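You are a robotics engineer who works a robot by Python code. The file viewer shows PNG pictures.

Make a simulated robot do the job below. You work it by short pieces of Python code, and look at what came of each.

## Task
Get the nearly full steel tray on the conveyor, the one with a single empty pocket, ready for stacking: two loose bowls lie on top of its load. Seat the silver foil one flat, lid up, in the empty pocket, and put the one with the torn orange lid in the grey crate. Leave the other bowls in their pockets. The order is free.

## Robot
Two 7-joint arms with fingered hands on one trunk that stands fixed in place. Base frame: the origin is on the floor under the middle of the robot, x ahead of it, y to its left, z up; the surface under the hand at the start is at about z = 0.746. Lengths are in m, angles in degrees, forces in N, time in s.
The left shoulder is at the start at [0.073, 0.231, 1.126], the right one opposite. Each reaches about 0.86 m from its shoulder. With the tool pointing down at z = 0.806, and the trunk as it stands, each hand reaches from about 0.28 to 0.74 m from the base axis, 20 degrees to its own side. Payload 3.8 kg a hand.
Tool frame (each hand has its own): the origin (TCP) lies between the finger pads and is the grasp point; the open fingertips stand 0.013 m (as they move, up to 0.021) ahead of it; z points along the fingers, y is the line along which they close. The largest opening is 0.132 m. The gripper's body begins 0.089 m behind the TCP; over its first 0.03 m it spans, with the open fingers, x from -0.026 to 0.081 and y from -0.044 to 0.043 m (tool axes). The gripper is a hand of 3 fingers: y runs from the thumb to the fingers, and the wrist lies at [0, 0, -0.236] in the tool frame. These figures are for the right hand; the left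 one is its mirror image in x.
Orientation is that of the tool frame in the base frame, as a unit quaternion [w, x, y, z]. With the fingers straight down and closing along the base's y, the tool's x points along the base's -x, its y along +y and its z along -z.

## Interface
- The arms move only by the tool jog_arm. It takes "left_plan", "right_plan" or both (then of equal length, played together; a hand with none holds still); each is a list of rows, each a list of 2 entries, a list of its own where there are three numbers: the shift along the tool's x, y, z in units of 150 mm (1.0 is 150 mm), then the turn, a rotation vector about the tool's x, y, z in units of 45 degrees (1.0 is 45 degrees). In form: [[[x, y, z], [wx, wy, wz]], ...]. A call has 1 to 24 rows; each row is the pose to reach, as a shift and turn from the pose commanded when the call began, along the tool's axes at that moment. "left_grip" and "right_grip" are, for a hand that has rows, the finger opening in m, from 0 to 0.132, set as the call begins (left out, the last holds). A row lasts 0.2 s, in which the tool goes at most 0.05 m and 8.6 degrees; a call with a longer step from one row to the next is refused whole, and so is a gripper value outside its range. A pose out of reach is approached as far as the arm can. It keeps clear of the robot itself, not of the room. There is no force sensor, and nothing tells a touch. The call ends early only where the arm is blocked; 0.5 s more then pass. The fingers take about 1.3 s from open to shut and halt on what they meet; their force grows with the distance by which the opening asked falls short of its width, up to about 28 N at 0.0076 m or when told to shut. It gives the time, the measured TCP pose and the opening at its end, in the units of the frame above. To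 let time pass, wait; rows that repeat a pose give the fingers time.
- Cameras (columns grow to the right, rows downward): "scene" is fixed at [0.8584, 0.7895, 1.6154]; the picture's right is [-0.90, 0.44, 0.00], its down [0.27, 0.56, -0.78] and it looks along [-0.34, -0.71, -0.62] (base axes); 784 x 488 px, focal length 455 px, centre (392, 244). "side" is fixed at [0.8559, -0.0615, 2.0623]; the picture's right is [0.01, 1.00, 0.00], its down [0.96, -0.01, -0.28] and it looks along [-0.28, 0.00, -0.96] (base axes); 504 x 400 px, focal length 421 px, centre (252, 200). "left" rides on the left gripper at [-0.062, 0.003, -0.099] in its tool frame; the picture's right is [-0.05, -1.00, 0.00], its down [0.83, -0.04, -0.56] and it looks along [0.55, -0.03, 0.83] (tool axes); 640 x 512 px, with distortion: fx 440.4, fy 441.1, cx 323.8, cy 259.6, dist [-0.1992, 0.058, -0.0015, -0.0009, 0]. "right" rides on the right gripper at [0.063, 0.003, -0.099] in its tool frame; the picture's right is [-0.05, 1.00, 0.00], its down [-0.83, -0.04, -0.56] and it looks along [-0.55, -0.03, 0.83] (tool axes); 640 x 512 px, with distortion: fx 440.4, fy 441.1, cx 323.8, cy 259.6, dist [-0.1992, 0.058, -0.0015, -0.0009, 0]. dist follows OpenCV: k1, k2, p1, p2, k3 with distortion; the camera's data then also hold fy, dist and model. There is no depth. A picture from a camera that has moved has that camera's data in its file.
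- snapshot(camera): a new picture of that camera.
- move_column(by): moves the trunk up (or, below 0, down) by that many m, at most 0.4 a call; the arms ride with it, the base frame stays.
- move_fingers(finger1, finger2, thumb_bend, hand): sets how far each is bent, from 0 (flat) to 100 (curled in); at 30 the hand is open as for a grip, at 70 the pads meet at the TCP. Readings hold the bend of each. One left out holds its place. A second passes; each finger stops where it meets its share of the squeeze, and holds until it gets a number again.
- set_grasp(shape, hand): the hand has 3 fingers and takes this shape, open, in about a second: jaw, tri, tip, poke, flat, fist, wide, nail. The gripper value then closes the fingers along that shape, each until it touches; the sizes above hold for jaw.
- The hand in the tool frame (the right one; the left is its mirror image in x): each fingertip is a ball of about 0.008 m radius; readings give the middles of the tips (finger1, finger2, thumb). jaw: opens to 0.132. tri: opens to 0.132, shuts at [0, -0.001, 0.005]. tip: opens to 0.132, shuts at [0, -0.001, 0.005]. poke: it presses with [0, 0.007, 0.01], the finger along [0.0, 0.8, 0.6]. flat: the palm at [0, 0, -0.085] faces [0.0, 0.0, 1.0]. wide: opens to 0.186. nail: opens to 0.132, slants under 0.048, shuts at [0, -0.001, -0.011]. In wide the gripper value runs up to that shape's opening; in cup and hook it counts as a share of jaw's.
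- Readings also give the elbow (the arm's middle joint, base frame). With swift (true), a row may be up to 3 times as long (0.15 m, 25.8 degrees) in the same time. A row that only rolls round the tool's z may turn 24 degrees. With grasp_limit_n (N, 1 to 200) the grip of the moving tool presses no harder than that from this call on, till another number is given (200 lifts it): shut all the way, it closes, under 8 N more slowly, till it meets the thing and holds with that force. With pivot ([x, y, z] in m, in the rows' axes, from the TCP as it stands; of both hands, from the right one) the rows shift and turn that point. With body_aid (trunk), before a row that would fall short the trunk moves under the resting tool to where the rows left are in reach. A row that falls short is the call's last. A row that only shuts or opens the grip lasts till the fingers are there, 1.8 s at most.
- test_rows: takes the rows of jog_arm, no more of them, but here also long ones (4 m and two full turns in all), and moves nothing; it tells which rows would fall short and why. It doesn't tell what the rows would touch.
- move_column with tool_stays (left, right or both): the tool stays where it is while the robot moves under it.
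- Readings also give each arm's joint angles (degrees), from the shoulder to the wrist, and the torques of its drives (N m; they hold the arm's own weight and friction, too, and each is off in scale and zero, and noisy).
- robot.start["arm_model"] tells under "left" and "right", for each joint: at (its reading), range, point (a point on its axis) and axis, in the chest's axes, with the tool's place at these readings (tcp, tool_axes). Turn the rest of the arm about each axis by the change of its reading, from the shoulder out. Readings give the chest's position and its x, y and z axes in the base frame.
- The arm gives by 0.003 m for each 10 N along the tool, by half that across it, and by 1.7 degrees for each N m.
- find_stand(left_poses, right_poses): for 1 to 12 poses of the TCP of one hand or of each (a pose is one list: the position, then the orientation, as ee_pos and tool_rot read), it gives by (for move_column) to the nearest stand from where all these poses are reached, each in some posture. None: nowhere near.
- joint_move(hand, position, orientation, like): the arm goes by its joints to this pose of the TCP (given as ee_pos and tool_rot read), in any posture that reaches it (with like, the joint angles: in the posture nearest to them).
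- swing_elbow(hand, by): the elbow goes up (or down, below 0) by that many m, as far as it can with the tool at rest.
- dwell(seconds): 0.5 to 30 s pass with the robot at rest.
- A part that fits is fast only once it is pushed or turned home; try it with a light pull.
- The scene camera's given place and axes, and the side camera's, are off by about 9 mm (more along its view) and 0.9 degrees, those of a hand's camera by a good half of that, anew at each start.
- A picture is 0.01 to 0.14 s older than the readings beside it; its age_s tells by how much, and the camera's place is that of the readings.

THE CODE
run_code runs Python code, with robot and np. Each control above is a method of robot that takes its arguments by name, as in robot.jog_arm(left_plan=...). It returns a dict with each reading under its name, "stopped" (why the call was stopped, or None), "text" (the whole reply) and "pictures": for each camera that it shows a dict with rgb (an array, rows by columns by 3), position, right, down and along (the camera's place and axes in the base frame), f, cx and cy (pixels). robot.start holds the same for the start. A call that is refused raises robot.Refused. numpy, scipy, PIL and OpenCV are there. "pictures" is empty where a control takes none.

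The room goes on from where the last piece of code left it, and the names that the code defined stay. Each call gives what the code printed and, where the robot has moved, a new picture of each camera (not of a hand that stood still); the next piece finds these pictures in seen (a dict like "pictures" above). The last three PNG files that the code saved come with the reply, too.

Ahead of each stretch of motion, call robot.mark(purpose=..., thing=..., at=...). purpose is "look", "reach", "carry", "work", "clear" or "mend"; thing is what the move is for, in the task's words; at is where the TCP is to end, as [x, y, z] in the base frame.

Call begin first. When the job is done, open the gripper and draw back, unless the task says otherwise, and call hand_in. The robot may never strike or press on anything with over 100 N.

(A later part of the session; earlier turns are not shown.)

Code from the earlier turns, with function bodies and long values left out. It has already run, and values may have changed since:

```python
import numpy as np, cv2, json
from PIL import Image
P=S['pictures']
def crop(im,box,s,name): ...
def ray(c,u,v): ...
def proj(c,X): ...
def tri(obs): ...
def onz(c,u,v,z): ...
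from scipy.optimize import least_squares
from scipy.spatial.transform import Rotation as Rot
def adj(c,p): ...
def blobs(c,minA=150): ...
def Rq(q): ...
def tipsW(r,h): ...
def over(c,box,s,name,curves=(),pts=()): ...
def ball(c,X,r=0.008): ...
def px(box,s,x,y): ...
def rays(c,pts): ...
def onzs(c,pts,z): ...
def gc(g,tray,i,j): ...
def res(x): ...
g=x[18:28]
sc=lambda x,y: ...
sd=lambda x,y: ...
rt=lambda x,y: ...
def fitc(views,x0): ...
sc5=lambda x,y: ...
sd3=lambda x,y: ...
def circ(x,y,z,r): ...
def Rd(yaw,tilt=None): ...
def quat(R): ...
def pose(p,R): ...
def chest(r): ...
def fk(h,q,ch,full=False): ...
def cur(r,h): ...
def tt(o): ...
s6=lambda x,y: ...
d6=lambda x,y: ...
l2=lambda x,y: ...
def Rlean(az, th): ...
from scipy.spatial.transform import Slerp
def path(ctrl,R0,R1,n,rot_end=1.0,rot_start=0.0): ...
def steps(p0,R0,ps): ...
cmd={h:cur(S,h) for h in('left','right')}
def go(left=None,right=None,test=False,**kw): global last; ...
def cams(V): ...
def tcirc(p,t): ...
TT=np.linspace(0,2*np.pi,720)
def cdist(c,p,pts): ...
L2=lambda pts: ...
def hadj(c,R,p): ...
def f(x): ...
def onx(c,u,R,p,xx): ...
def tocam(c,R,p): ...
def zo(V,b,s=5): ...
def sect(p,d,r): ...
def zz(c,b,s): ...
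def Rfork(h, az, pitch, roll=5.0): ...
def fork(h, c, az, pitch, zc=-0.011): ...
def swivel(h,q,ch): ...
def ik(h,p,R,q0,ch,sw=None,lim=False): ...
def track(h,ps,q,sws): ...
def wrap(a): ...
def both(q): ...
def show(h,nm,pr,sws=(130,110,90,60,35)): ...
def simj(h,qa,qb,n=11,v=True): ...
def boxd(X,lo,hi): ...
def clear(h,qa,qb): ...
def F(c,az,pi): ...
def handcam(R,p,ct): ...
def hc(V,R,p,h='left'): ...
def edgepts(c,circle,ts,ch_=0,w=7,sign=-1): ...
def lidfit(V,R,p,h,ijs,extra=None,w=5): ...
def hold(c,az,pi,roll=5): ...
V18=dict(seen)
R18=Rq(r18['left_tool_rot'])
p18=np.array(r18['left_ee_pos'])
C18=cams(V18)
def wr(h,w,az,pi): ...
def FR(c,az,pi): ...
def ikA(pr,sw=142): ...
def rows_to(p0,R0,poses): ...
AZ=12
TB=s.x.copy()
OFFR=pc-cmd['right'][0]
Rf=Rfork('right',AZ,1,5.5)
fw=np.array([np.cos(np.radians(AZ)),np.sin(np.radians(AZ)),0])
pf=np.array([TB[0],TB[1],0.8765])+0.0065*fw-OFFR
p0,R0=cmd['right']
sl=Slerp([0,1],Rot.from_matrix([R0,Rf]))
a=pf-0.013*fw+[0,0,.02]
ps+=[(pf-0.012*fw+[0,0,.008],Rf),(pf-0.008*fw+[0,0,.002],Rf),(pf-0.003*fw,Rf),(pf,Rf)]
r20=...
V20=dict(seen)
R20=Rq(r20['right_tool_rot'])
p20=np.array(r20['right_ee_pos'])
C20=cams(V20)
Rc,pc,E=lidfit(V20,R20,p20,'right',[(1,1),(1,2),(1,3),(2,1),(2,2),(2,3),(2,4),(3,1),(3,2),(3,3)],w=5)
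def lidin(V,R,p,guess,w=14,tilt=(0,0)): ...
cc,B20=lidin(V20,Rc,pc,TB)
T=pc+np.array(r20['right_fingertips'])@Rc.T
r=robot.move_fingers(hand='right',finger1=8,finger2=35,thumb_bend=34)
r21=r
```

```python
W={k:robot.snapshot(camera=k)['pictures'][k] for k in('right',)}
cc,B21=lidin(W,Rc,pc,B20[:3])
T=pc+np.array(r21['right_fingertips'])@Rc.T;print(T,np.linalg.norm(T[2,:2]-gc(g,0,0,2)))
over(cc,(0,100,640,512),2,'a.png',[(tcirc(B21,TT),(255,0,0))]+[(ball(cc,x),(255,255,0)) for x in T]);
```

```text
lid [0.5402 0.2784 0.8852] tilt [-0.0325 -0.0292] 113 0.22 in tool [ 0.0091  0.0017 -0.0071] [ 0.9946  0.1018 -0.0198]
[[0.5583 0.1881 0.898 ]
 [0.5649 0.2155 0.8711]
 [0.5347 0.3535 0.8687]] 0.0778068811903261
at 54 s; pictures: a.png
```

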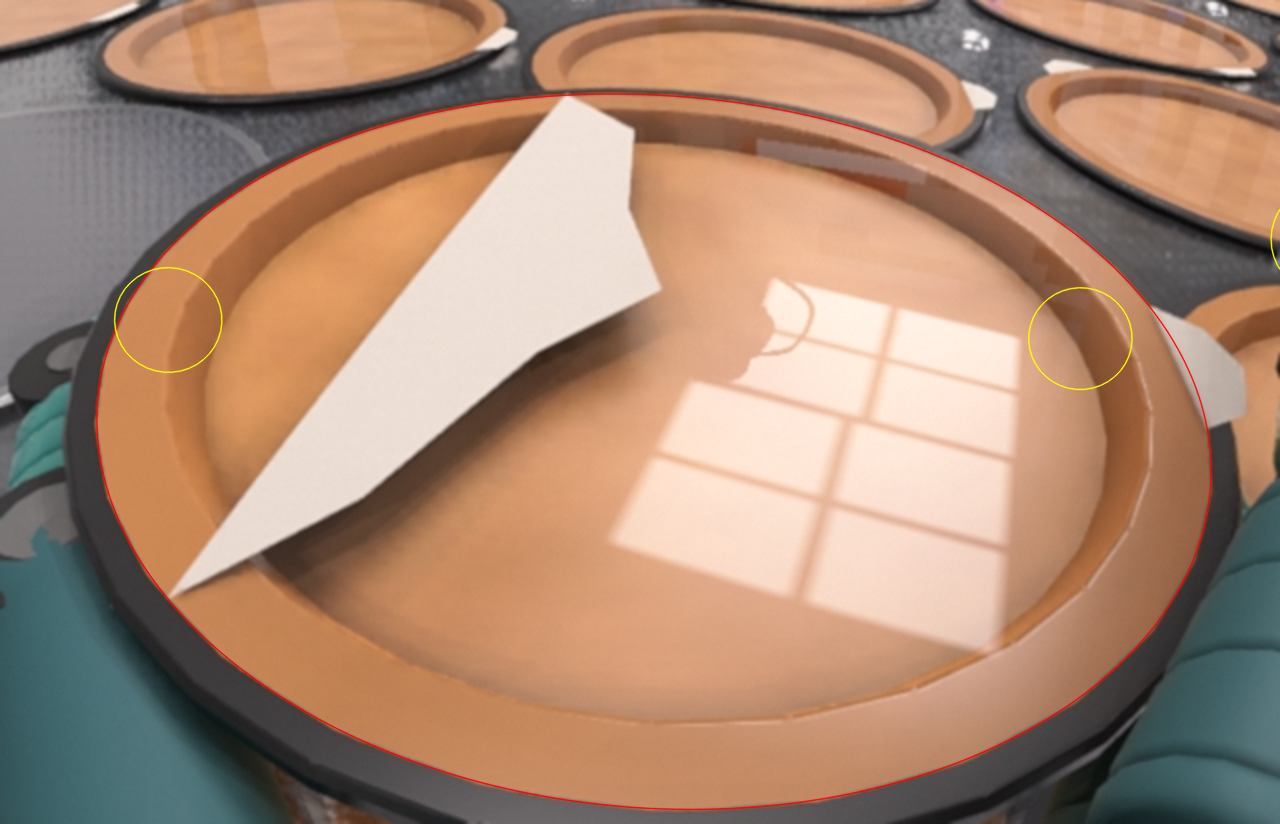

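```python
p0,R0=cmd['right']
Rn=Rfork('right',AZ,0,5.5);pv=np.array([0,0,-.08])
r=go(right=[(p0+R0@pv-Rn@pv,Rn)])
r=robot.move_fingers(hand='right',thumb_bend=35);last=r;r22=r
print(r['right_ee_pos'],r['right_bend'],r['right_fingertips'],r['stopped'])
```

```text
right max step [0.001 1.   ]
right pos [0.547  0.2804 0.8765] err [ 0.0013 -0.0002  0.0005] rot err [0.12 0.03 0.19] width 0.1507 bend [8.0, 35.0, 32.0] 
 tips [[0.0124, 0.0946, -0.0078], [-0.0115, 0.0665, 0.0048], [-0.0005, -0.0688, 0.0037]] 
 q [122.8, -20.8, -126.0, 56.7, -155.1, 81.5, 39.8] tau [13.72, 5.08, 2.86, -3.76, -0.57, 0.53, -0.15]
t 54.9 stopped None
[0.5469, 0.2804, 0.8763] [8.0, 35.0, 34.0] [[0.0124, 0.0946, -0.0078], [-0.0115, 0.0665, 0.0048], [-0.0004, -0.0657, 0.005]] None
at 56 s; pictures: scene, right, side
```

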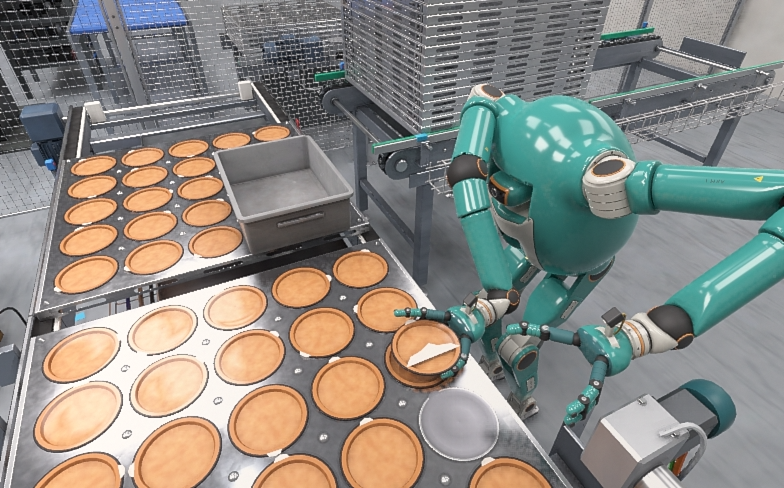

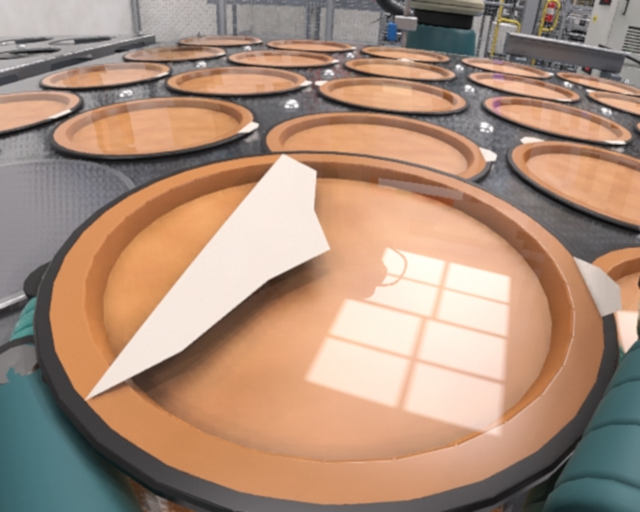

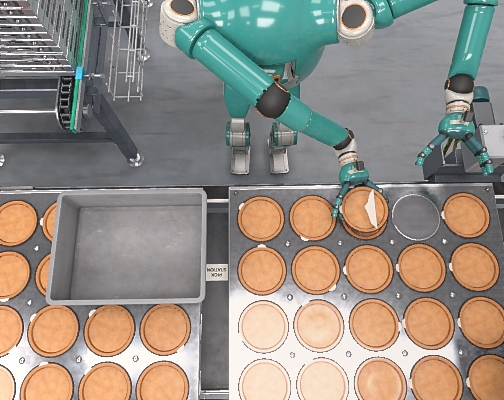

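```python
robot.mark(purpose="carry",thing="bowl with the torn orange lid",at=[.667,-.448,.905])
p0,R0=cmd['right']
ps=[(p0+np.array(d),Rfork('right',AZ,pi,ro)) for d,pi,ro in(([0,0,.003],-.3,5.4),([0,0,.009],-1.2,5.2),([0,0,.018],-2.6,5),([.001,-.001,.029],-4,5),([.002,-.003,.038],-4.8,5),([.003,-.005,.043],-5,5))]
r=go(right=ps,test=True)
if 'every row' in r['text']:
    r=go(right=ps);r23=r
```

```text
right max step [0.011 1.414]
every row is in reach
right fingertips at the last pose, as now bent (base frame): [[0.559, 0.181, 0.939], [0.568, 0.211, 0.913], [0.539, 0.341, 0.914]]
right max step [0.011 1.414]
right pos [0.5474 0.275  0.9186] err [-0.0013 -0.0006 -0.0004] rot err [0.12 0.32 0.01] width 0.145 bend [8.0, 35.0, 37.0] 
 tips [[0.0124, 0.0946, -0.0078], [-0.0115, 0.0665, 0.0048], [0.0, -0.0635, 0.0022]] 
 q [127.7, -18.3, -124.8, 62.1, -156.2, 85.6, 41.7] tau [14.72, 6.69, 2.62, -3.87, -0.76, 0.86, -0.2]
t 57.3 stopped None
at 57 s; pictures: scene, right, side
```

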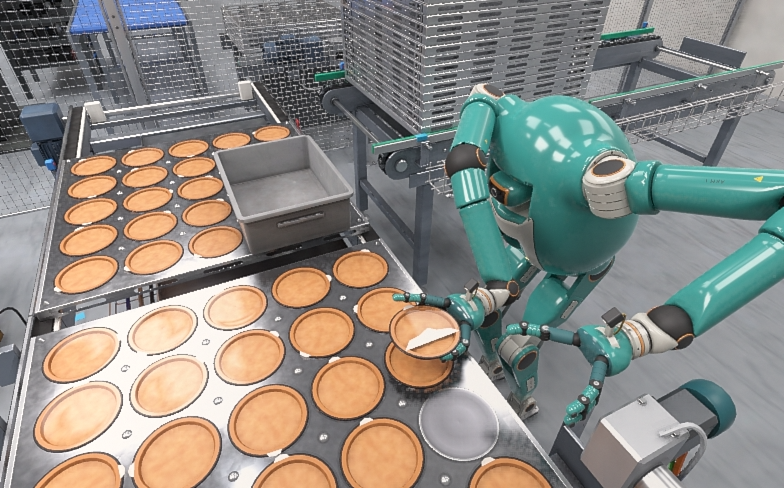

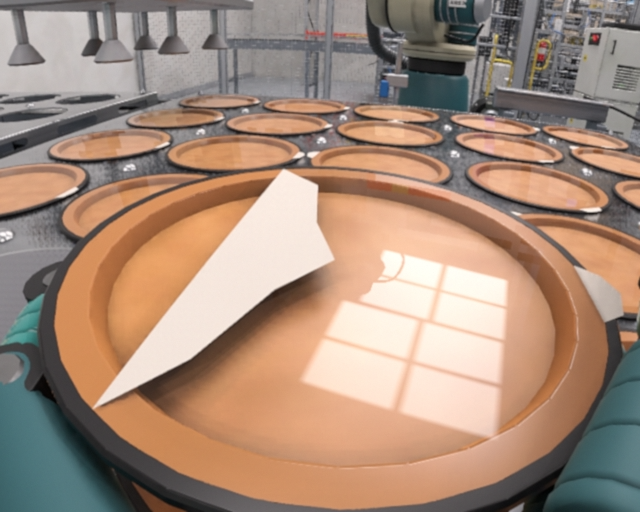

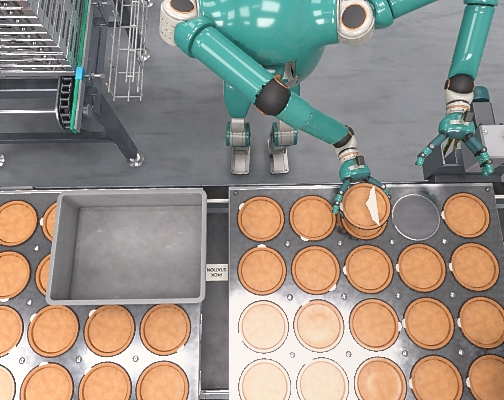

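```python
V23=dict(seen);R23=Rq(r23['right_tool_rot']);p23=np.array(r23['right_ee_pos'])
cc,B23=lidin(V23,R23,p23,p23+R23@np.array([.005,.002,-.007]),tilt=(-.06,-.01));btr=R23.T@(B23[:3]-p23)
over(cc,(0,100,640,512),2,'a.png',[(tcirc(B23,TT),(255,0,0))]);
WX,WY=.588,-.247;AZC=-67
pe,Re=wr('right',[WX,WY,1.04],AZC,-3)
p0,R0=cmd['right']
ps=path([p0,p0+[.04,-.08,.10],[.67,.0,1.09],[.70,-.28,1.06],pe],R0,Re,24,rot_start=.04)
q=np.array(r23['right_joint angles']);ch=chest(r23)
for p,R in ps[1::2]:
    q,e=ik('right',p,R,q,ch,140);print(p.round(3),(p-.236*R[:,2]).round(3),q.round(0),round(e,1))
r=go(right=ps,test=True)
```

```text
lid [0.5398 0.2714 0.9229] tilt [-1.9164 -1.3734] 108 0.21 in tool [ 0.0047  0.0024 -0.0078] [0.9948 0.1004 0.0446]
[0.556 0.26  0.936] [0.326 0.211 0.916] [ 129.  -14. -122.   68. -158.   87.   41.] 0.0
[0.574 0.219 0.97 ] [0.341 0.191 0.949] [ 133.   -7. -120.   75. -156.   91.   40.] 0.0
[0.6   0.151 1.006] [0.365 0.157 0.987] [ 136.    2. -118.   83. -151.   96.   40.] 0.0
[0.624 0.075 1.031] [0.392 0.117 1.013] [ 137.   10. -119.   89. -148.  100.   39.] 0.0
[ 0.644 -0.004  1.048] [0.421 0.072 1.03 ] [ 138.   19. -120.   94. -145.  102.   39.] 0.0
[ 0.66  -0.086  1.057] [0.452 0.023 1.041] [ 138.   26. -123.   96. -144.  104.   39.] 0.0
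[ 0.673 -0.168  1.061] [ 0.483 -0.029  1.046] [ 137.   33. -125.   96. -142.  104.   39.] 0.0
[ 0.681 -0.251  1.061] [ 0.514 -0.085  1.047] [ 135.   40. -128.   94. -142.  103.   38.] 0.0
[ 0.685 -0.335  1.059] [ 0.545 -0.145  1.045] [ 133.   46. -131.   90. -142.  102.   37.] 0.0
[ 0.685 -0.401  1.055] [ 0.568 -0.196  1.043] [ 131.   50. -132.   85. -141.  100.   35.] 0.0
[ 0.682 -0.444  1.053] [ 0.582 -0.231  1.041] [ 129.   52. -132.   81. -141.   99.   34.] 0.0
[ 0.68  -0.464  1.052] [ 0.588 -0.247  1.04 ] [ 128.   53. -132.   79. -141.   98.   33.] 0.0
right max step [0.042 4.34 ]
every row is in reach
right fingertips at the last pose, as now bent (base frame): [[0.589, -0.493, 1.072], [0.621, -0.495, 1.047], [0.739, -0.442, 1.047]]
at 57 s; pictures: scene, side, a.png
```

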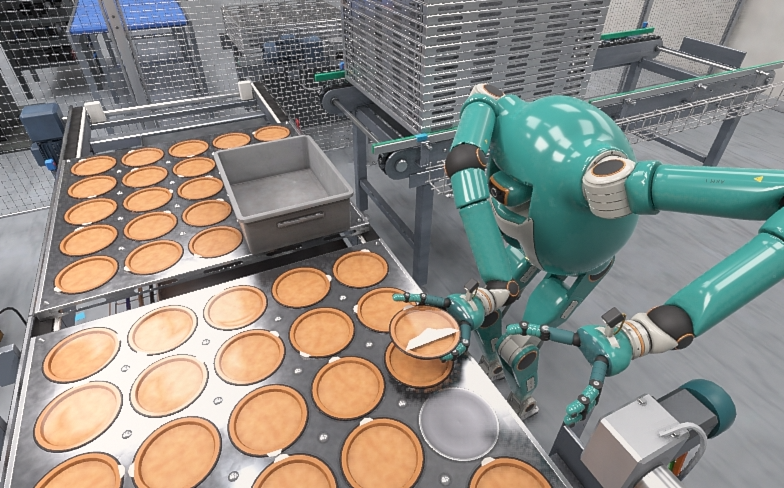

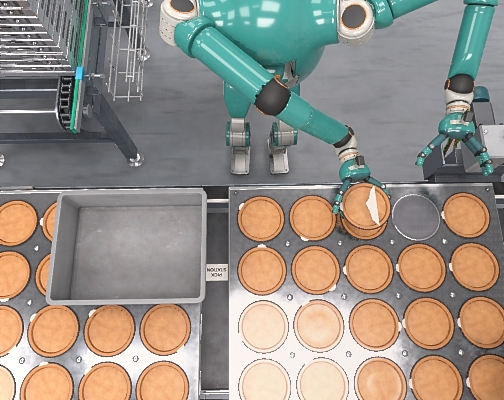

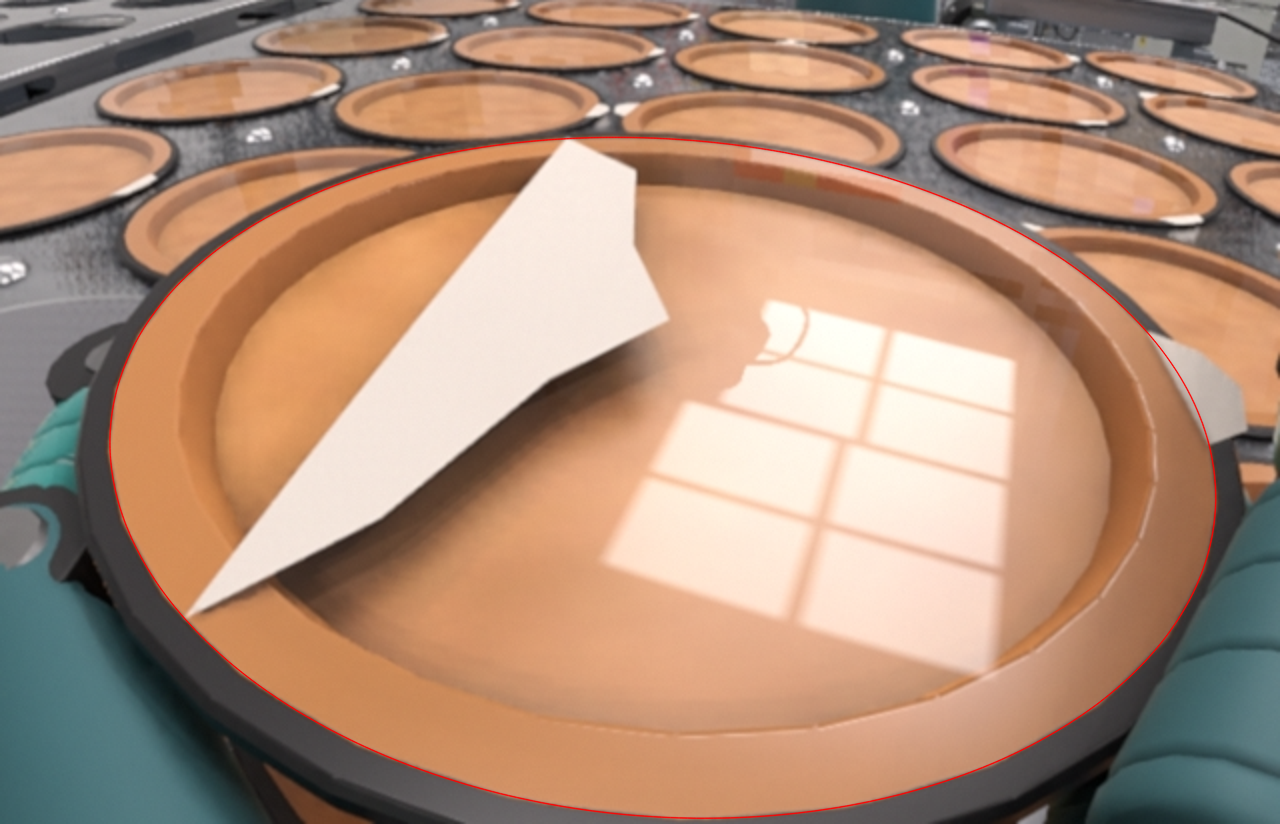

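```python
pe,Re=wr('right',[WX,WY,1.038],AZC,-5)
ps=path([p0,p0+[.04,-.08,.10],[.67,.0,1.095],[.70,-.28,1.068],pe],R0,Re,24,rot_start=.04)
r=go(right=ps,test=True)
if 'every row' in r['text']:
    r=go(right=ps);r24=r;print(r['right_elbow'])
```

```text
right max step [0.042 4.339]
every row is in reach
right fingertips at the last pose, as now bent (base frame): [[0.589, -0.491, 1.078], [0.62, -0.495, 1.053], [0.738, -0.441, 1.053]]
right max step [0.042 4.339]
right pos [ 0.6813 -0.4636  1.0577] err [ 0.0014 -0.0002 -0.0009] rot err [-0.22 -0.1   0.05] width 0.145 bend [8.0, 35.0, 37.0] 
 tips [[0.0124, 0.0946, -0.0078], [-0.0115, 0.0665, 0.0048], [0.0, -0.0635, 0.0022]] 
 q [130.3, 50.8, -138.2, 78.8, -138.6, 96.9, 35.7] tau [19.55, 3.52, 2.96, -4.0, -1.07, 0.96, -0.09]
t 62.5 stopped None
[0.3693, -0.3403, 1.2168]
at 63 s; pictures: scene, right, side
```

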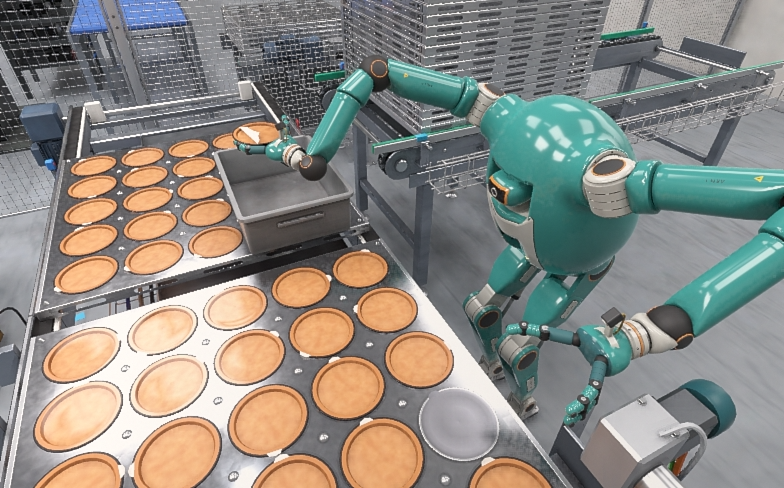

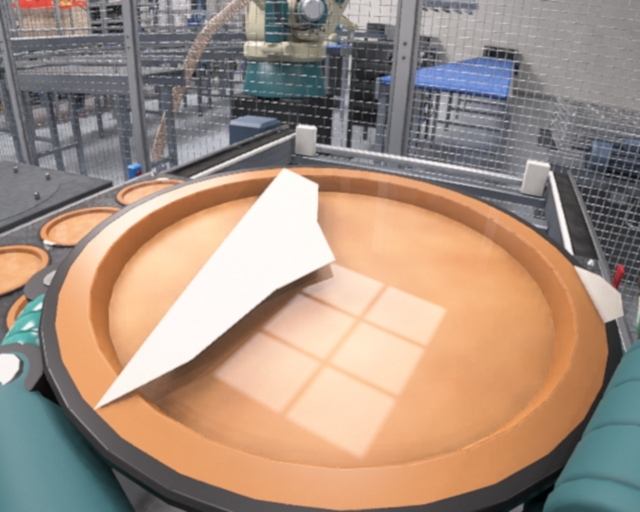

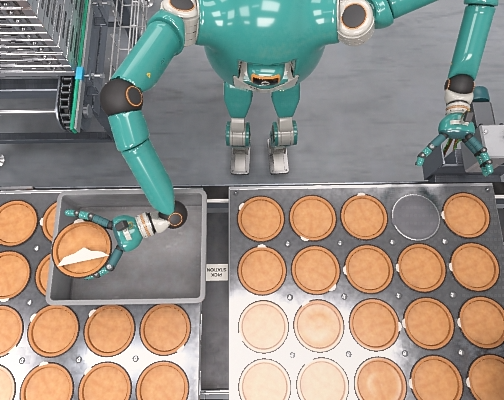

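```python
V24=dict(seen);R24=Rq(r24['right_tool_rot']);p24=np.array(r24['right_ee_pos']);ch=chest(r24);q=np.array(r24['right_joint angles']);sw=swivel('right',q,ch)[0];print(sw)
ntr=np.array([.9948,.1004,.0446])
def foot(p,R):
    c=p+R@(btr-.025*ntr);n=R@ntr;return c[2]-.051*np.hypot(n[0],n[1]),c
def armclear(pr,q,sw):
    q,e=ik('right',*pr,q,ch,sw);pts=fk('right',q,ch,True);L=np.linspace(0,1,60)[:,None];A=pts[3]+(pts[5]-pts[3])*L
    return np.hypot(A[:,0]-.517,A[:,2]-.982).min().round(4),q.round(0)
for wz in(.99,.975,.96):
    for pi in(10,15,18,21):
        pr=wr('right',[WX,WY,wz],AZC,pi);print(wz,pi,pr[0].round(3),'foot',round(foot(*pr)[0]+.001,4),armclear(pr,q,sw),armclear(pr,q,sw-12)[0])
C24=cams(V24)
cr=np.array([[.518,-.181,.982],[.789,-.185,.982],[.785,-.5565,.982],[.514,-.559,.982],[.518,-.181,.982]])
pts=fk('right',q,ch,True)
over(C24['side'],(30,80,230,320),5,'a.png',[(cr,(255,0,0)),(np.array([pts[3],pts[5],p24]),(255,255,0)),(ball(C24['side'],pts[5],.035),(255,255,0)),(ball(C24['side'],.7*pts[5]+.3*pts[3],.035),(255,255,0))])
over(C24['scene'],(200,50,400,260),5,'b.png',[(cr,(255,0,0)),(np.array([pts[3],pts[5],p24]),(255,255,0)),(ball(C24['scene'],pts[5],.035),(255,255,0)),(ball(C24['scene'],.7*pts[5]+.3*pts[3],.035),(255,255,0))]);
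```

```text
145.590941895303
0.99 10 [ 0.679 -0.461  0.949] foot 0.9207 (np.float64(0.0541), array([ 124.,   49., -136.,   76., -129.,   87.,   39.])) 0.0505
0.99 15 [ 0.677 -0.457  0.929] foot 0.8974 (np.float64(0.0541), array([ 124.,   49., -136.,   76., -125.,   84.,   39.])) 0.0505
0.99 18 [ 0.676 -0.454  0.917] foot 0.8838 (np.float64(0.0542), array([ 124.,   49., -136.,   76., -123.,   82.,   39.])) 0.0505
0.99 21 [ 0.674 -0.45   0.905] foot 0.8705 (np.float64(0.0542), array([ 124.,   49., -136.,   76., -121.,   79.,   39.])) 0.0505
0.975 10 [ 0.679 -0.461  0.934] foot 0.9057 (np.float64(0.044), array([ 122.,   48., -136.,   75., -129.,   87.,   40.])) 0.0398
0.975 15 [ 0.677 -0.457  0.914] foot 0.8824 (np.float64(0.0441), array([ 122.,   48., -136.,   75., -126.,   83.,   40.])) 0.0398
0.975 18 [ 0.676 -0.454  0.902] foot 0.8688 (np.float64(0.0441), array([ 122.,   48., -136.,   75., -124.,   81.,   40.])) 0.0398
0.975 21 [ 0.674 -0.45   0.89 ] foot 0.8555 (np.float64(0.0441), array([ 122.,   48., -136.,   75., -121.,   79.,   39.])) 0.0398
0.96 10 [ 0.679 -0.461  0.919] foot 0.8907 (np.float64(0.0342), array([ 120.,   47., -135.,   73., -130.,   87.,   41.])) 0.0293
0.96 15 [ 0.677 -0.457  0.899] foot 0.8674 (np.float64(0.0342), array([ 120.,   47., -135.,   73., -126.,   83.,   41.])) 0.0293
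0.96 18 [ 0.676 -0.454  0.887] foot 0.8538 (np.float64(0.0342), array([ 120.,   47., -135.,   73., -124.,   81.,   41.])) 0.0294
0.96 21 [ 0.674 -0.45   0.875] foot 0.8405 (np.float64(0.0342), array([ 120.,   47., -135.,   73., -122.,   79.,   40.])) 0.0294
at 63 s; pictures: a.png, b.png
```

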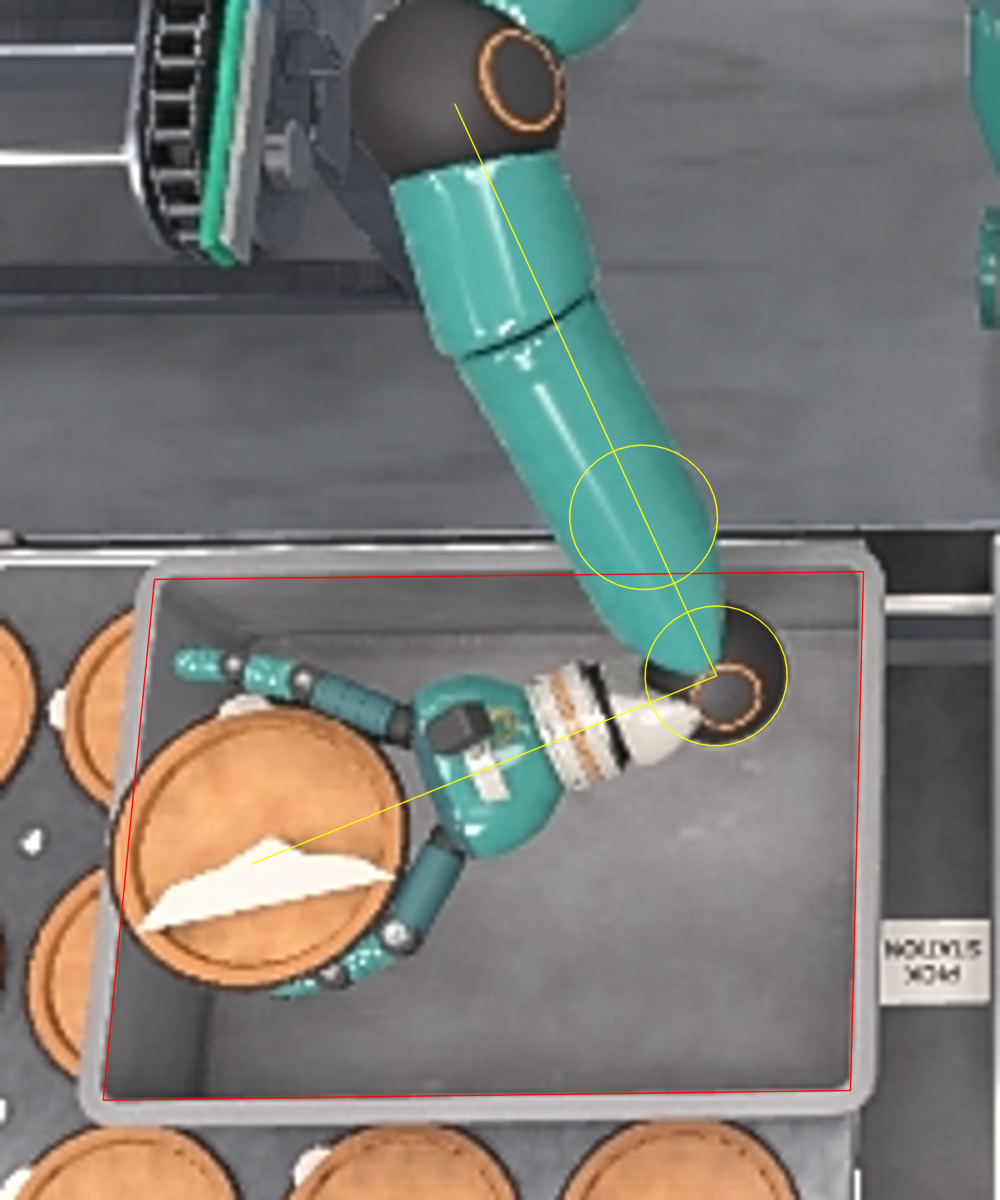

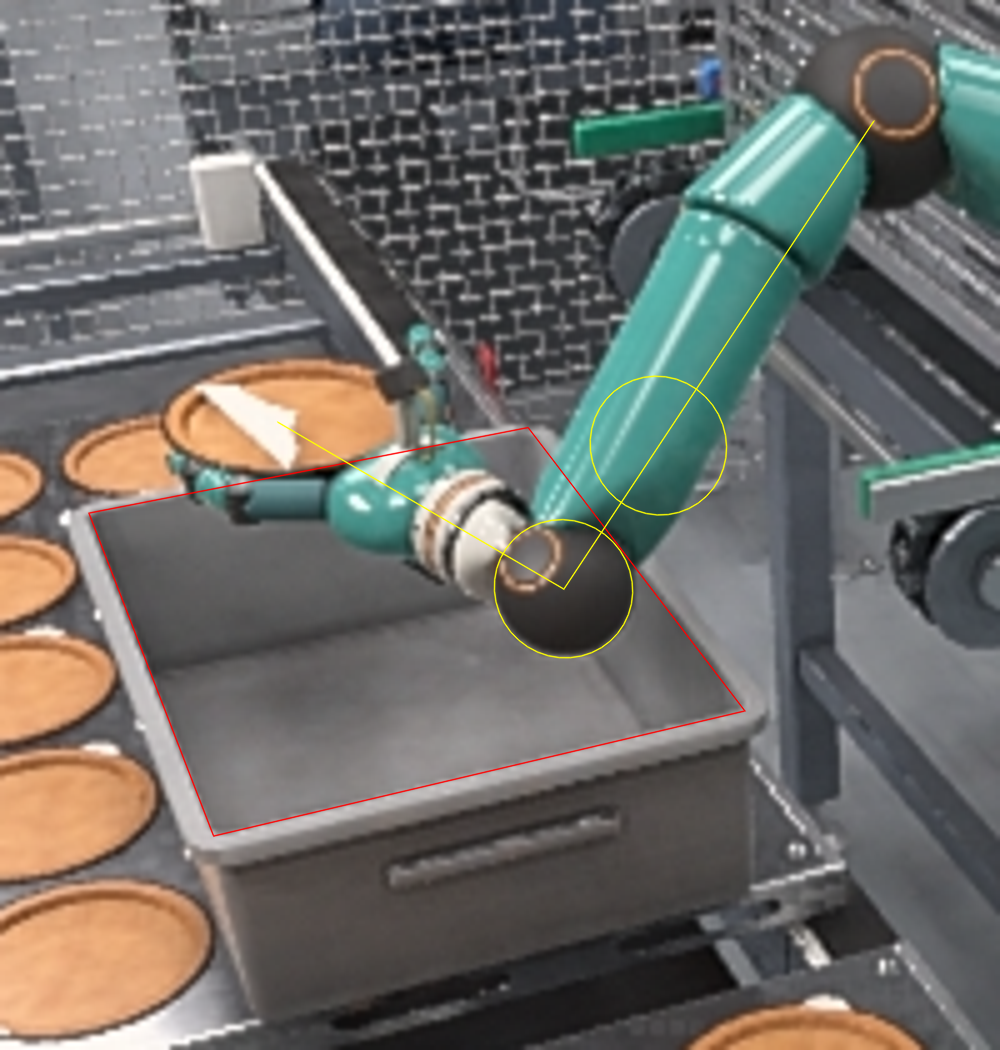

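```python
w0=np.array([WX,WY,1.038]);w1=np.array([.615,-.238,.967])
kk=[(.05,.03,-5),(.18,.11,-4.8),(.38,.25,-4.2),(.6,.42,-3.2),(.79,.6,-1.8),(.92,.76,0),(1,.88,2.2),(1,.96,4.8),(1,1,7.8),(1,1,10.8),(1,1,13.3),(1,1,15),(1,1,15.8)]
ps=[wr('right',w0+(w1-w0)*np.array([a,a,b]),AZC+(-75-AZC)*a,pi) for a,b,pi in kk]
ok=True
for pr in ps[2::2]:
    c_,q_=armclear(pr,q,sw-4);print(pr[0].round(3),round(foot(*pr)[0]+.001,4),c_,q_);ok&=c_>.046
r=go(right=ps,test=True)
if ok and 'every row' in r['text']:
    r=go(right=ps);r25=r;print(r['right_elbow'])
```

```text
[ 0.679 -0.465  1.038] 1.0163 0.0799 [ 125.   50. -132.   75. -139.  100.   34.]
[ 0.677 -0.466  1.003] 0.9825 0.0667 [ 121.   47. -131.   69. -136.  100.   34.]
[ 0.676 -0.466  0.966] 0.9435 0.0545 [ 118.   45. -130.   65. -132.   97.   35.]
[ 0.676 -0.464  0.935] 0.9081 0.0484 [ 117.   45. -130.   64. -128.   94.   36.]
[ 0.674 -0.46   0.913] 0.8823 0.0484 [ 117.   45. -130.   64. -124.   90.   36.]
[ 0.674 -0.457  0.903] 0.8708 0.0484 [ 117.   45. -130.   64. -122.   88.   36.]
right max step [0.019 3.   ]
every row is in reach
right fingertips at the last pose, as now bent (base frame): [[0.582, -0.48, 0.925], [0.61, -0.478, 0.896], [0.734, -0.442, 0.897]]
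right max step [0.019 3.   ]
right pos [ 0.6727 -0.4568  0.9022] err [-0.0011  0.0005 -0.0005] rot err [ 0.18 -0.04 -0.14] width 0.1447 bend [8.0, 35.0, 37.0] 
 tips [[0.0124, 0.0946, -0.0078], [-0.0115, 0.0665, 0.0048], [0.0, -0.0635, 0.0022]] 
 q [114.5, 46.7, -123.8, 64.9, -126.3, 91.0, 34.6] tau [20.0, 5.61, 3.36, -3.71, -1.0, 0.77, -0.12]
t 65.4 stopped None
[0.3874, -0.3356, 1.1329]
at 65 s; pictures: scene, right, side
```

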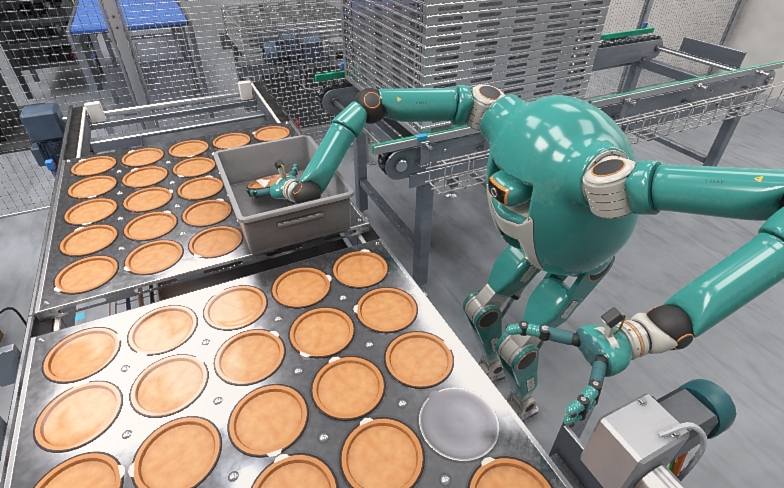

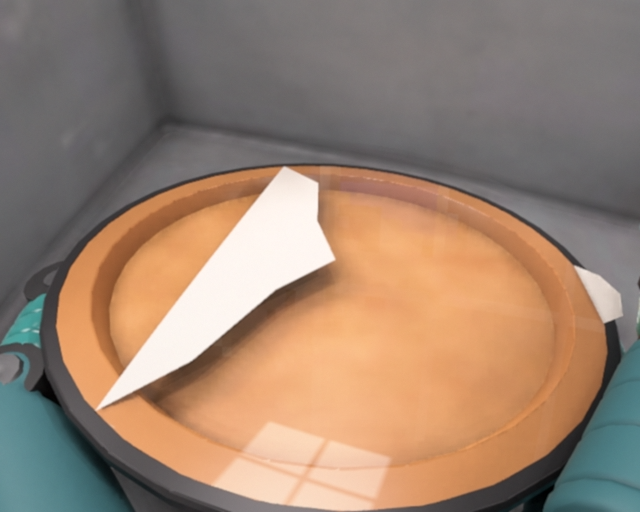

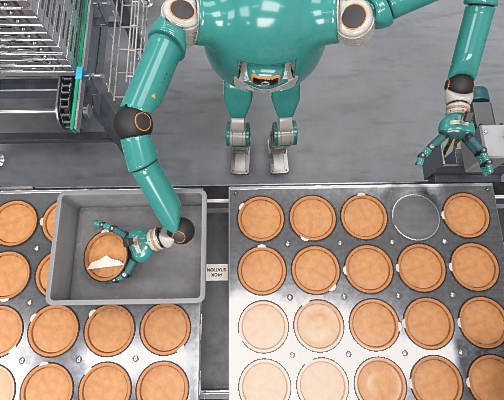

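```python
V25=dict(seen)
robot.mark(purpose="clear",thing="bowl with the torn orange lid",at=[.60,-.36,1.12])
ps=[wr('right',w1+np.array(d),-75,pi) for d,pi in(([0,0,0],15.8),([0,0,.002],16.4),([0,.001,.006],17.6),([-.001,.004,.014],19.6),([-.002,.009,.026],22.2),([-.003,.013,.038],24.2))]
for p,R in ps: print(p.round(3))
r=go(right=ps,right_grip=0.178);r26=r
```

```text
[ 0.674 -0.457  0.903]
[ 0.674 -0.457  0.902]
[ 0.673 -0.454  0.902]
[ 0.672 -0.449  0.902]
[ 0.67  -0.44   0.904]
[ 0.668 -0.433  0.908]
right max step [0.009 2.6  ]
right pos [ 0.6675 -0.4314  0.9093] err [-0.0002  0.0015  0.001 ] rot err [-0.1  -0.09  0.05] width 0.178 bend [8.0, 8.0, 0.0] 
 tips [[0.012, 0.0969, -0.0093], [-0.0125, 0.0967, -0.0087], [0.0012, -0.0977, -0.0133]] 
 q [117.5, 49.3, -119.9, 69.5, -121.4, 90.7, 32.3] tau [18.54, 4.51, 3.8, -3.3, -0.57, 0.52, -0.19]
t 67.9 stopped None
at 68 s; pictures: scene, right, side
```

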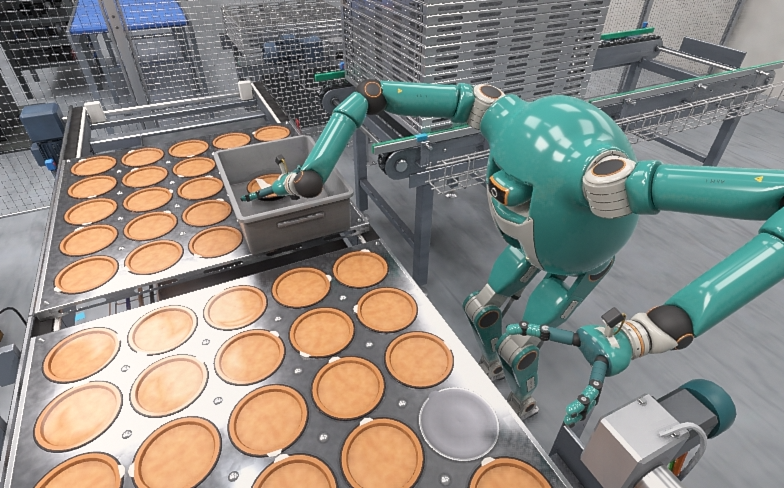

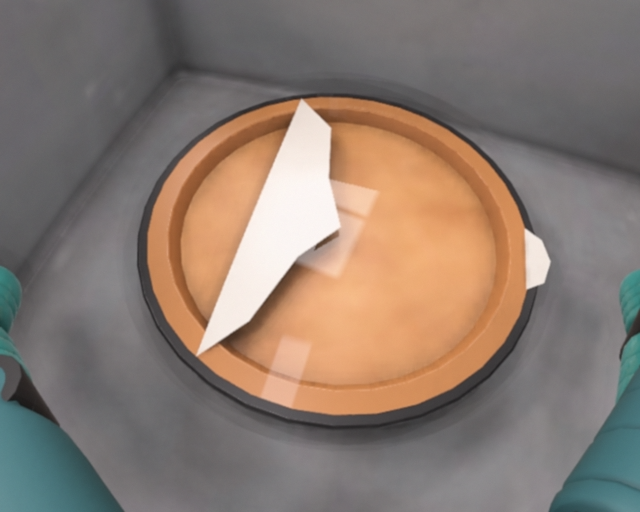

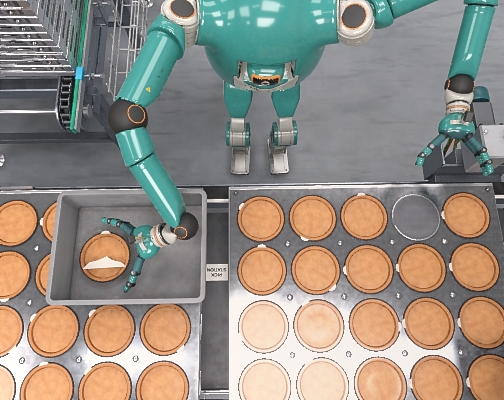

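```python
p0,R0=cmd['right']
pe,Re=wr('right',[.54,-.16,1.225],-68,26)
ps=path([p0,p0+[0,.005,.13],pe],R0,Re,9)
r=go(right=ps,test=True)
if 'every row' in r['text']:
    r=go(right=ps);r27=r;print(r['right_elbow'])
```

```text
right max step [0.033 1.011]
every row is in reach
right fingertips at the last pose, as now bent (base frame): [[0.531, -0.393, 1.144], [0.525, -0.384, 1.122], [0.704, -0.306, 1.12]]
right max step [0.033 1.011]
right pos [ 0.6206 -0.3569  1.1231] err [ 0.0011 -0.0002  0.0016] rot err [-0.11 -0.13 -0.13] width 0.178 bend [8.0, 8.0, 0.0] 
 tips [[0.0117, 0.0964, -0.0093], [-0.0125, 0.0967, -0.0087], [0.0012, -0.0977, -0.0133]] 
 q [142.2, 59.3, -112.9, 89.7, -115.2, 106.5, 19.7] tau [15.98, 1.24, 5.08, -2.74, -0.54, 0.43, -0.2]
t 70.1 stopped None
[0.3273, -0.3621, 1.283]
at 70 s; pictures: scene, right, side
```

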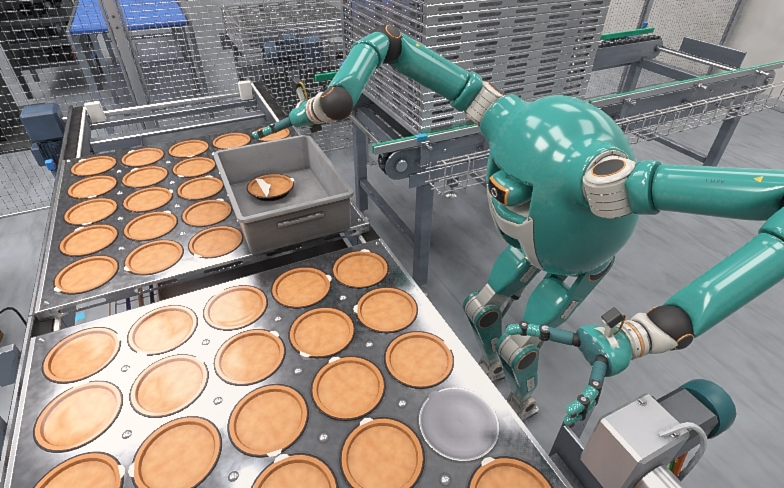

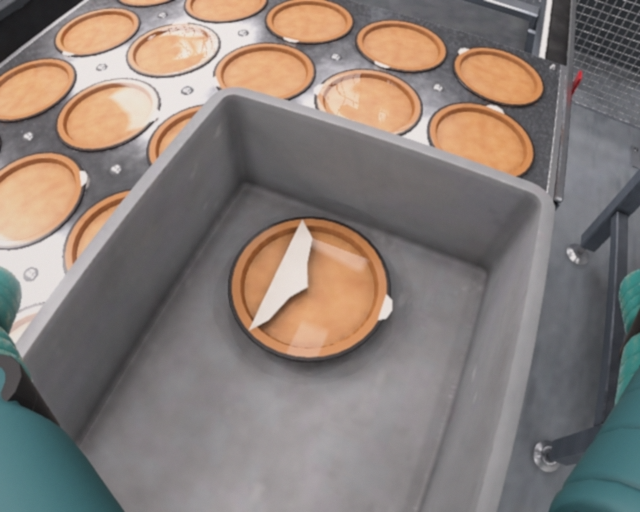

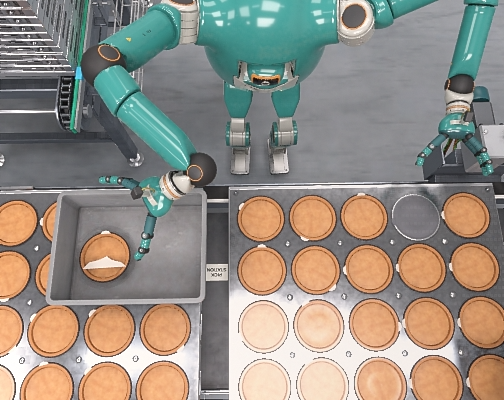

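```python
V27=dict(seen);V27['left']=robot.snapshot(camera='left')['pictures']['left'];C27=cams(V27)
def df(k,b,s):
    a=P[k]['rgb'].astype(float);c=V27[k]['rgb'].astype(float);d=np.clip(abs(a-c).max(2)*3,0,255).astype(np.uint8)
    return np.array(Image.fromarray(d).crop(b).resize(((b[2]-b[0])*s,(b[3]-b[1])*s),Image.NEAREST))
Image.fromarray(df('scene',(0,100,620,488),2)).save('a.png');Image.fromarray(df('side',(0,170,504,400),2)).save('b.png')
Rl,pl=Rq(r27['left_tool_rot']),np.array(r27['left_ee_pos'])
Rc,pc,E=lidfit(V27,Rl,pl,'left',[(0,4),(1,2),(1,4),(2,2),(2,3),(2,4),(3,2),(3,3),(3,4),(2,1),(1,1)],w=8);cl_=hc(V18,*lidfit(V18,R18,p18,'left',[(0,4),(1,2),(1,4),(2,2),(2,3),(2,4),(3,2),(3,3),(3,4),(2,1),(1,1)],w=7)[:2])
a3=np.array([px((240,220),3,*p) for p in[(125,318),(108,400),(135,510),(230,610),(350,665),(450,674),(570,652),(680,578),(735,485),(738,385),(715,325),(620,228)]])
a7=np.array([px((380,310),7,*p) for p in[(272,770),(300,660),(520,537),(660,570),(835,800),(820,925),(720,1025),(590,1057),(440,1020),(310,905)]])
a9=np.array([px((330,175),9,*p) for p in[(557,330),(600,232),(740,168),(860,196),(985,380),(940,520),(800,589),(660,548)]])
s=least_squares(lambda x:np.r_[cdist(cl_,np.r_[x[:3],.0703,x[3:]],a3),cdist(C18['scene'],np.r_[x[:3],.0703,x[3:]],a7),cdist(C18['side'],np.r_[x[:3],.0703,x[3:]],a9)],[.562,.433,.86,0,0],x_scale=.01)
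print('silver centre',s.x[:3],'tilt',np.degrees(s.x[3:]),'seated lids z',g[0])
over(hc(V27,Rc,pc),(0,100,640,512),2,'c.png',[(tcirc(np.r_[s.x[:3],.0703,s.x[3:]],TT),(255,0,0))]);
```

```text
n [34, 40, 38, 40, 40, 40, 40, 40, 37, 39, 26] dp [ 0.0051 -0.0012  0.0014] drot [-0.1044  0.2764  0.4337] rms 0.48 sd [0.0004 0.0006 0.0006]
n [28, 40, 38, 40, 39, 39, 40, 39, 33, 39, 27] dp [ 0.0056 -0.0012  0.0019] drot [-0.0079  0.2915  0.3614] rms 0.43 sd [0.0005 0.0006 0.0006]
silver centre [0.5617 0.4329 0.8592] tilt [-0.5361  0.8357] seated lids z 0.859716016112694
at 70 s; pictures: a.png, b.png, c.png
```

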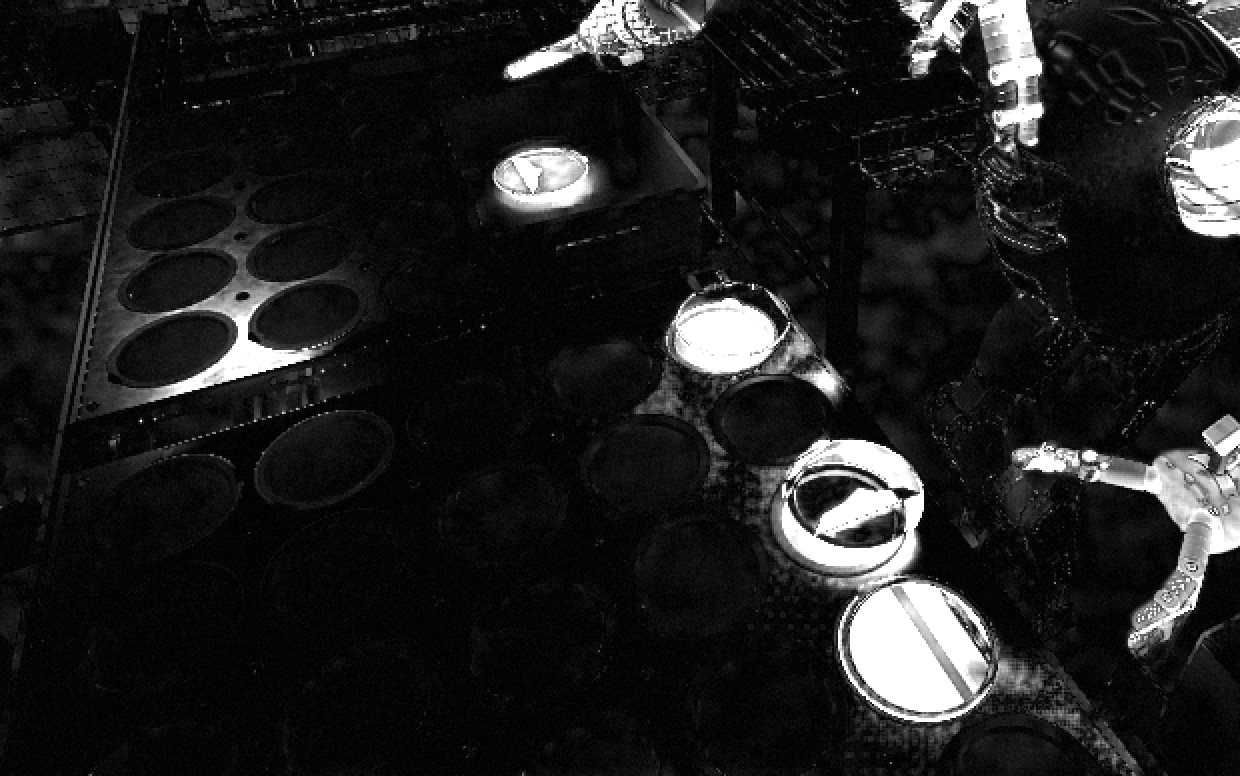

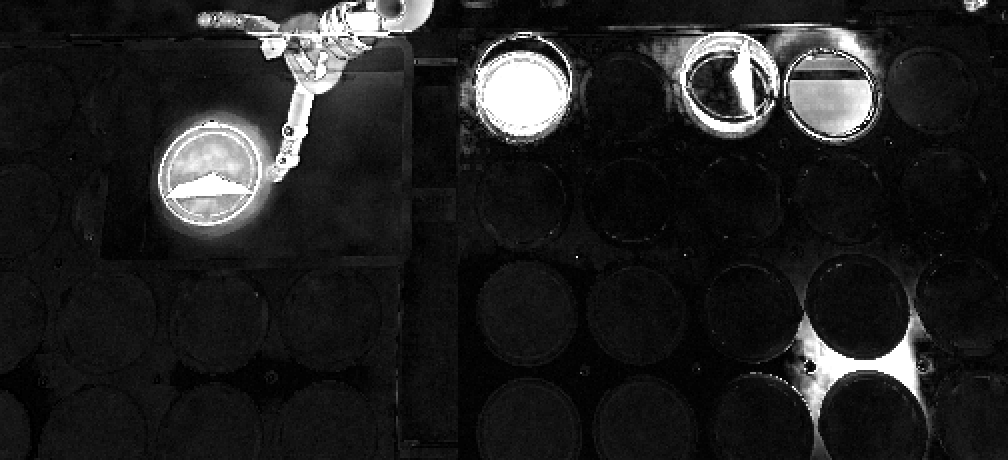

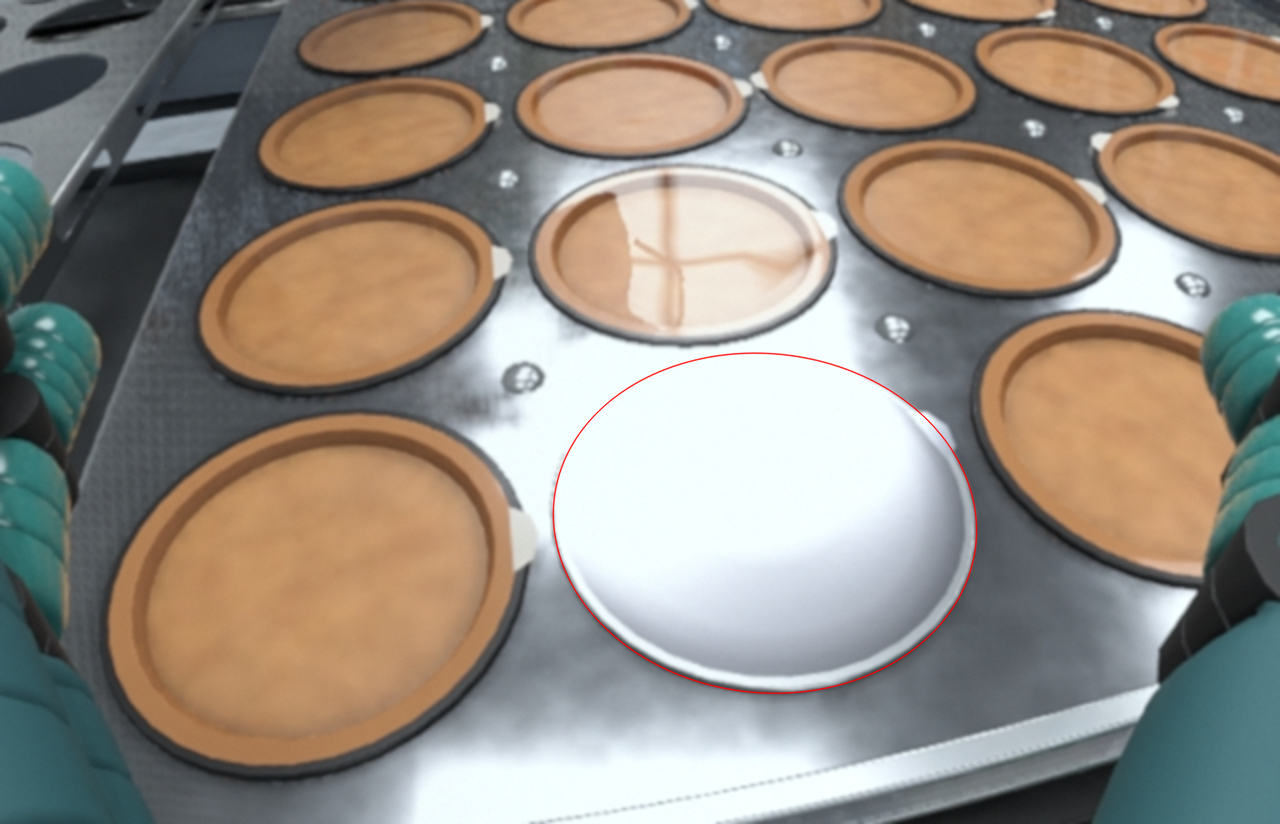

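Request:
hand_in()

```text
Handed in.
```

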